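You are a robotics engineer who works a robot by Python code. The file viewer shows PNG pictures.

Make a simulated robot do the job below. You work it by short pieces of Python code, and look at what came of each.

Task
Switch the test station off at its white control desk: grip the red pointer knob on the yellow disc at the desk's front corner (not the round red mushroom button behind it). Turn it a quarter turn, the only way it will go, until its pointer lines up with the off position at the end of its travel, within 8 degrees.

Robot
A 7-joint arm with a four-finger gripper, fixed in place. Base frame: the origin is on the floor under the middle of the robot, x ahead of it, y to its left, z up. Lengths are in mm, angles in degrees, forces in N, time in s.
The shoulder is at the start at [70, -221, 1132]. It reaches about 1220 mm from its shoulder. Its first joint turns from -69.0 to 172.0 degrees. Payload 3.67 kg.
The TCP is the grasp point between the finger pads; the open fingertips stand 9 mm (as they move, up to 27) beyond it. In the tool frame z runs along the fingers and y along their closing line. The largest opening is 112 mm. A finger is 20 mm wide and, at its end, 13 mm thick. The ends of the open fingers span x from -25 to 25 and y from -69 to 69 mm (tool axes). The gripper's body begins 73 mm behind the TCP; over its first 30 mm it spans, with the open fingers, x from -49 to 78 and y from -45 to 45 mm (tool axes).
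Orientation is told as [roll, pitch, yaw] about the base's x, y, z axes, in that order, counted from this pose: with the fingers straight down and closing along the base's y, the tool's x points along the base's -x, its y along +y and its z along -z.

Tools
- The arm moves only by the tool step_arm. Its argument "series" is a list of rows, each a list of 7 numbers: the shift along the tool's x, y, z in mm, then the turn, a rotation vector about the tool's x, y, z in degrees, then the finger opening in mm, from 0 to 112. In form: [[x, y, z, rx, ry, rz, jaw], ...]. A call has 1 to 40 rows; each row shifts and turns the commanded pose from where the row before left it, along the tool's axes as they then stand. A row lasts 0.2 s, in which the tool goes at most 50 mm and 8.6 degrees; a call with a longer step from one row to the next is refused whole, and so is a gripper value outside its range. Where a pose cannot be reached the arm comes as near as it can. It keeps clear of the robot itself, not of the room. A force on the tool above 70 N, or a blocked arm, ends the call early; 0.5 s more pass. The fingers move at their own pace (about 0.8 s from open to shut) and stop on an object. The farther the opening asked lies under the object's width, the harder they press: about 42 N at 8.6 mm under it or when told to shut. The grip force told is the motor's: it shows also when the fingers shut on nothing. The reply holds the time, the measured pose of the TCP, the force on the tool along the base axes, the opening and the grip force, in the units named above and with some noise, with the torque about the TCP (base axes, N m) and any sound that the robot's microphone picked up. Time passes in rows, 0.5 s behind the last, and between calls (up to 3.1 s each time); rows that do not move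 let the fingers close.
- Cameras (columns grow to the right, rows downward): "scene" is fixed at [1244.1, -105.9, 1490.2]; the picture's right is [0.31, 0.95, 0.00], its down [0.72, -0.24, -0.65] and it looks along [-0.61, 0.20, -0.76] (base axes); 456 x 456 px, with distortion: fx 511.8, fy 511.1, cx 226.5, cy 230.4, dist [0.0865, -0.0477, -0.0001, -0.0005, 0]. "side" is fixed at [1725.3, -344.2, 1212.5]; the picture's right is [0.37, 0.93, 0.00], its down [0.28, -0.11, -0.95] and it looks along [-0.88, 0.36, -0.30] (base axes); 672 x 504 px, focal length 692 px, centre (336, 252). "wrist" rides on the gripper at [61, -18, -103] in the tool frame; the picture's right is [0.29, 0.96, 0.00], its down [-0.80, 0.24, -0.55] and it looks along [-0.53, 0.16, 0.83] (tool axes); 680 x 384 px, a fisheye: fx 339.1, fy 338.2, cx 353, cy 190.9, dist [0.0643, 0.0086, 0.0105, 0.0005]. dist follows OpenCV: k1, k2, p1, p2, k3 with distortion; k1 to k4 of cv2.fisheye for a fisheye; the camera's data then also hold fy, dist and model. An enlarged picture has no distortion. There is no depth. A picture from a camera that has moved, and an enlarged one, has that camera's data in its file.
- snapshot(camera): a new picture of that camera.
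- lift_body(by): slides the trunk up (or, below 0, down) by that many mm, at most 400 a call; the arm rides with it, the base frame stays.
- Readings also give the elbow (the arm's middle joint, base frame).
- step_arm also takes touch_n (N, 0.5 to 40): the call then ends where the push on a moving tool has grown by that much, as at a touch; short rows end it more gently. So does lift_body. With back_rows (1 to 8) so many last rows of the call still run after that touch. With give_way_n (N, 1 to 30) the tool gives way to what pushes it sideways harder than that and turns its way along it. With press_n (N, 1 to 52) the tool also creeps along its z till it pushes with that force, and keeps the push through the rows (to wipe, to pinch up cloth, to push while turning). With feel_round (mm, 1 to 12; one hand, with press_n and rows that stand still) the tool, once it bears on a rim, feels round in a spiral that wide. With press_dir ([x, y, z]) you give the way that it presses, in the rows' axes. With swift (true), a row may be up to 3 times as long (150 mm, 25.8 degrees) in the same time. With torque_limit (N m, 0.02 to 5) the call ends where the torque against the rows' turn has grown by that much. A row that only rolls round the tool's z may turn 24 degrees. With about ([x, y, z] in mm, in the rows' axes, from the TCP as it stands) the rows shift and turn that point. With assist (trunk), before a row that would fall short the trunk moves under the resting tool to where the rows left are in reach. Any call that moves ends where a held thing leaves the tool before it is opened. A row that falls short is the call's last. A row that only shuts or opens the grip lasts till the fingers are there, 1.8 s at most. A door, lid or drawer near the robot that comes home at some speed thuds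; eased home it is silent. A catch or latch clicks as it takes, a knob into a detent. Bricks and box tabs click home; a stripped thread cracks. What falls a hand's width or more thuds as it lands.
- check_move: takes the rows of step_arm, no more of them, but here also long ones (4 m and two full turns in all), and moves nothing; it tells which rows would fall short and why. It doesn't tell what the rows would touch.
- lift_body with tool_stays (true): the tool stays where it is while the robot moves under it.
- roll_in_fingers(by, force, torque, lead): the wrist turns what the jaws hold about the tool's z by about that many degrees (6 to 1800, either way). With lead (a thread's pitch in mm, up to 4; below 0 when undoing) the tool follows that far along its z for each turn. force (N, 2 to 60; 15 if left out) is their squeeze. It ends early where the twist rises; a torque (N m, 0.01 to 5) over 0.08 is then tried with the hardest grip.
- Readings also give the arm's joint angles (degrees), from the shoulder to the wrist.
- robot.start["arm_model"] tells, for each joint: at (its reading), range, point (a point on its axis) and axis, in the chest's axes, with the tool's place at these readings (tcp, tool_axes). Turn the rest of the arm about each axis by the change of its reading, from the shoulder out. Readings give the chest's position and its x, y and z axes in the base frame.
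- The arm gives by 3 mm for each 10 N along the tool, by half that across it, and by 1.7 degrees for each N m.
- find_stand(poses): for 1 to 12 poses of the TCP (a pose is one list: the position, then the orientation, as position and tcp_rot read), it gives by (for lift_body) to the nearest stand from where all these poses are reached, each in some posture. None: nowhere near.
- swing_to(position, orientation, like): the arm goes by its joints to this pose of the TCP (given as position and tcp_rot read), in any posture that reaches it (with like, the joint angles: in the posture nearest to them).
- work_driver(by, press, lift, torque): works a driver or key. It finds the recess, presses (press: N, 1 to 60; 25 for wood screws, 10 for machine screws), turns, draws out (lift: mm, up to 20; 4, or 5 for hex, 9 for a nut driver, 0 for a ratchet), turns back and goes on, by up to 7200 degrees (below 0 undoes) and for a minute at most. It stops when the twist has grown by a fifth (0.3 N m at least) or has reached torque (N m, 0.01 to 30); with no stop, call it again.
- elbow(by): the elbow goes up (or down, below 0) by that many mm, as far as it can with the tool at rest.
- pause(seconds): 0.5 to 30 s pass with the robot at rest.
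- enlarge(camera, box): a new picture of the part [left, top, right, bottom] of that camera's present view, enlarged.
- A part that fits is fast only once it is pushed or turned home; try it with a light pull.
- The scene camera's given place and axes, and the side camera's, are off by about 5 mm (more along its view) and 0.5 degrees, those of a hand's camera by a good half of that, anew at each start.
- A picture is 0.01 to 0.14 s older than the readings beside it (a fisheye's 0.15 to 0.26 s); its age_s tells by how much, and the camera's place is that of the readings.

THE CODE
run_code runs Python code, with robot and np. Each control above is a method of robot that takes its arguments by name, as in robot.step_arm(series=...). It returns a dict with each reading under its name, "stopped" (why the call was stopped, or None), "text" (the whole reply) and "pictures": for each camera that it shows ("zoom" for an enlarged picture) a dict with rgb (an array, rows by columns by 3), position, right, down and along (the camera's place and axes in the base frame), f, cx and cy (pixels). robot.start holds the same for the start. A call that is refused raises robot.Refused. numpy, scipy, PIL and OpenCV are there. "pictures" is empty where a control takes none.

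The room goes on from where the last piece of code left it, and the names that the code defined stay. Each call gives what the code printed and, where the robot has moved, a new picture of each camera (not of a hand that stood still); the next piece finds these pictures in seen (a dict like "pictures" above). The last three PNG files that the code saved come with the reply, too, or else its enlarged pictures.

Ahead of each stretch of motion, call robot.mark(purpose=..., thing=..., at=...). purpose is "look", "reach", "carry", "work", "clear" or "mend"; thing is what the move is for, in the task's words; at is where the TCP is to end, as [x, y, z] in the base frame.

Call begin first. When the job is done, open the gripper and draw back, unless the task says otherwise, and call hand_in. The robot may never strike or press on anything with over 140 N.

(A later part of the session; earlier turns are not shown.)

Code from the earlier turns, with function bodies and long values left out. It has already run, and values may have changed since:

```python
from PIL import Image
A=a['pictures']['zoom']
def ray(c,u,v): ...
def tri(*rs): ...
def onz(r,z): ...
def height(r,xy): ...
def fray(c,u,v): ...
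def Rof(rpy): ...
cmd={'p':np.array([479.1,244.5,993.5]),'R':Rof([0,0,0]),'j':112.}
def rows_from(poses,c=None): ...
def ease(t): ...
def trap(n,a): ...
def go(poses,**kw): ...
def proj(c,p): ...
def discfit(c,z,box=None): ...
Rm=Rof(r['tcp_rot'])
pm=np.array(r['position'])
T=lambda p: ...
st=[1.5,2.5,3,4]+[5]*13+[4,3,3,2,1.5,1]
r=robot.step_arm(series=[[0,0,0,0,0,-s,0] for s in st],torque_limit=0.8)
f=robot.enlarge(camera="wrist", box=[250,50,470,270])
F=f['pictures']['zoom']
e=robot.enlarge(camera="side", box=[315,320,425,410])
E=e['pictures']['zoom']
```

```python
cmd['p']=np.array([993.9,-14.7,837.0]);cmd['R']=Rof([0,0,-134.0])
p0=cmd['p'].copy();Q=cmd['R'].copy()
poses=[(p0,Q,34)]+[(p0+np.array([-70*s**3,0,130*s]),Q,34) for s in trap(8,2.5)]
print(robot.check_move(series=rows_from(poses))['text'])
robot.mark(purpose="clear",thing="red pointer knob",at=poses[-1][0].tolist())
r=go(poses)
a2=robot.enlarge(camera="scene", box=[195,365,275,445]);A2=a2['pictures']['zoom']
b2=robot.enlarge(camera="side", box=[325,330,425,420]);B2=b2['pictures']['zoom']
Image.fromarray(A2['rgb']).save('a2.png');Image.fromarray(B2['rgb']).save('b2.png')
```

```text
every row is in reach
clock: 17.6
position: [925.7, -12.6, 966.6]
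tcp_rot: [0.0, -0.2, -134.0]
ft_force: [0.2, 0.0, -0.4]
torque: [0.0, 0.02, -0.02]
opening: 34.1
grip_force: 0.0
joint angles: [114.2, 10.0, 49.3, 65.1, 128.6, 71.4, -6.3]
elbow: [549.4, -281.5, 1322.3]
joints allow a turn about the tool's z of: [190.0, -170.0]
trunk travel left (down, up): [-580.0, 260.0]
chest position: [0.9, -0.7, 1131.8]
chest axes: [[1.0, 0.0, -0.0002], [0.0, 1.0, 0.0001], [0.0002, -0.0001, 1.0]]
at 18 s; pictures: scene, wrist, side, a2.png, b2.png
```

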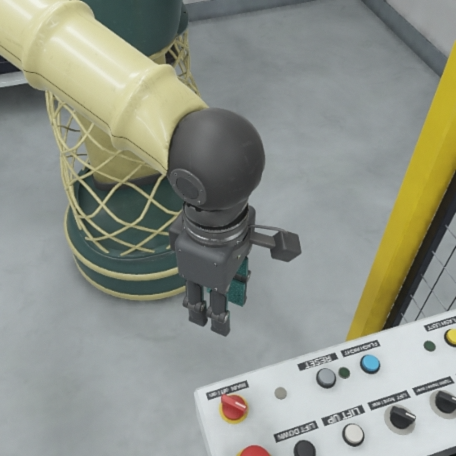

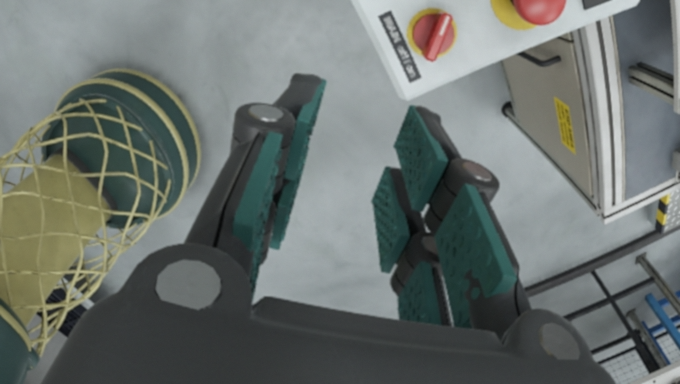

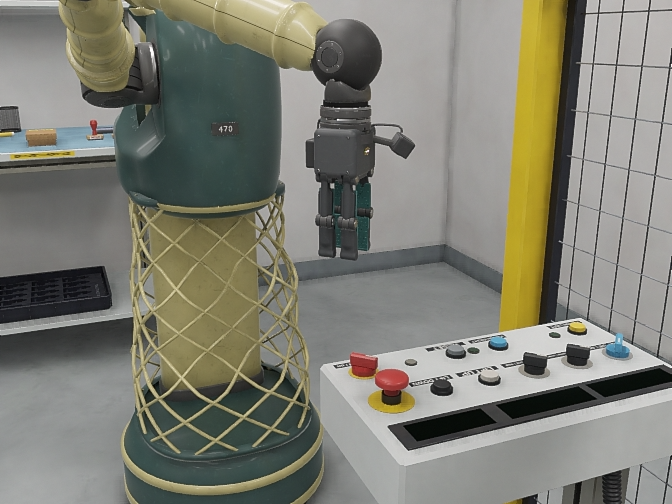

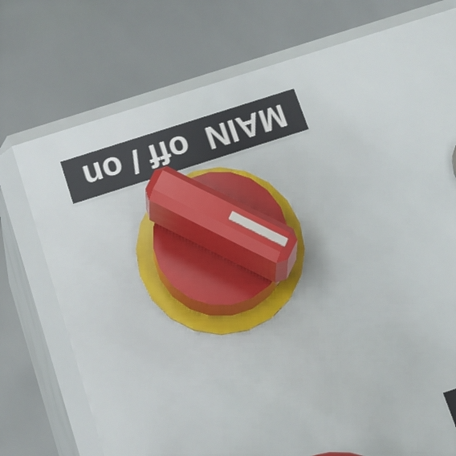

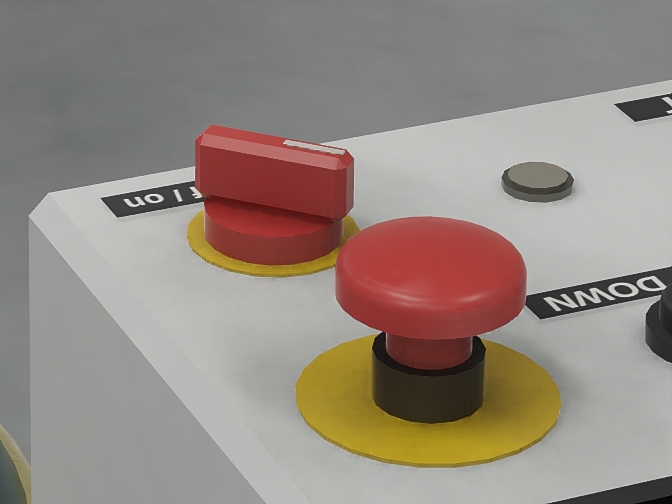

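```python
from scipy import ndimage as ni
def ang(c,seed):
    im=c['rgb'].astype(float);l,_=ni.label(im[...,1]>165);v,u=np.nonzero(l==l[seed[1],seed[0]])
    p=np.array([onz(ray(c,x,y),824)[:2] for x,y in zip(u,v)]);w,V=np.linalg.eigh(np.cov(p.T));d=V[:,1]*np.sign(V[0,1])
    return len(u),np.degrees(np.arctan2(d[1],d[0]))
print(ang(A,(203,247)),ang(A2,(258,228)))
```

```text
(522, np.float64(-44.76150147986202)) (503, np.float64(44.765966013779185))
at 18 s; pictures: none, as the robot has not moved
```

Request:
hand_in()

```text
Handed in.
```

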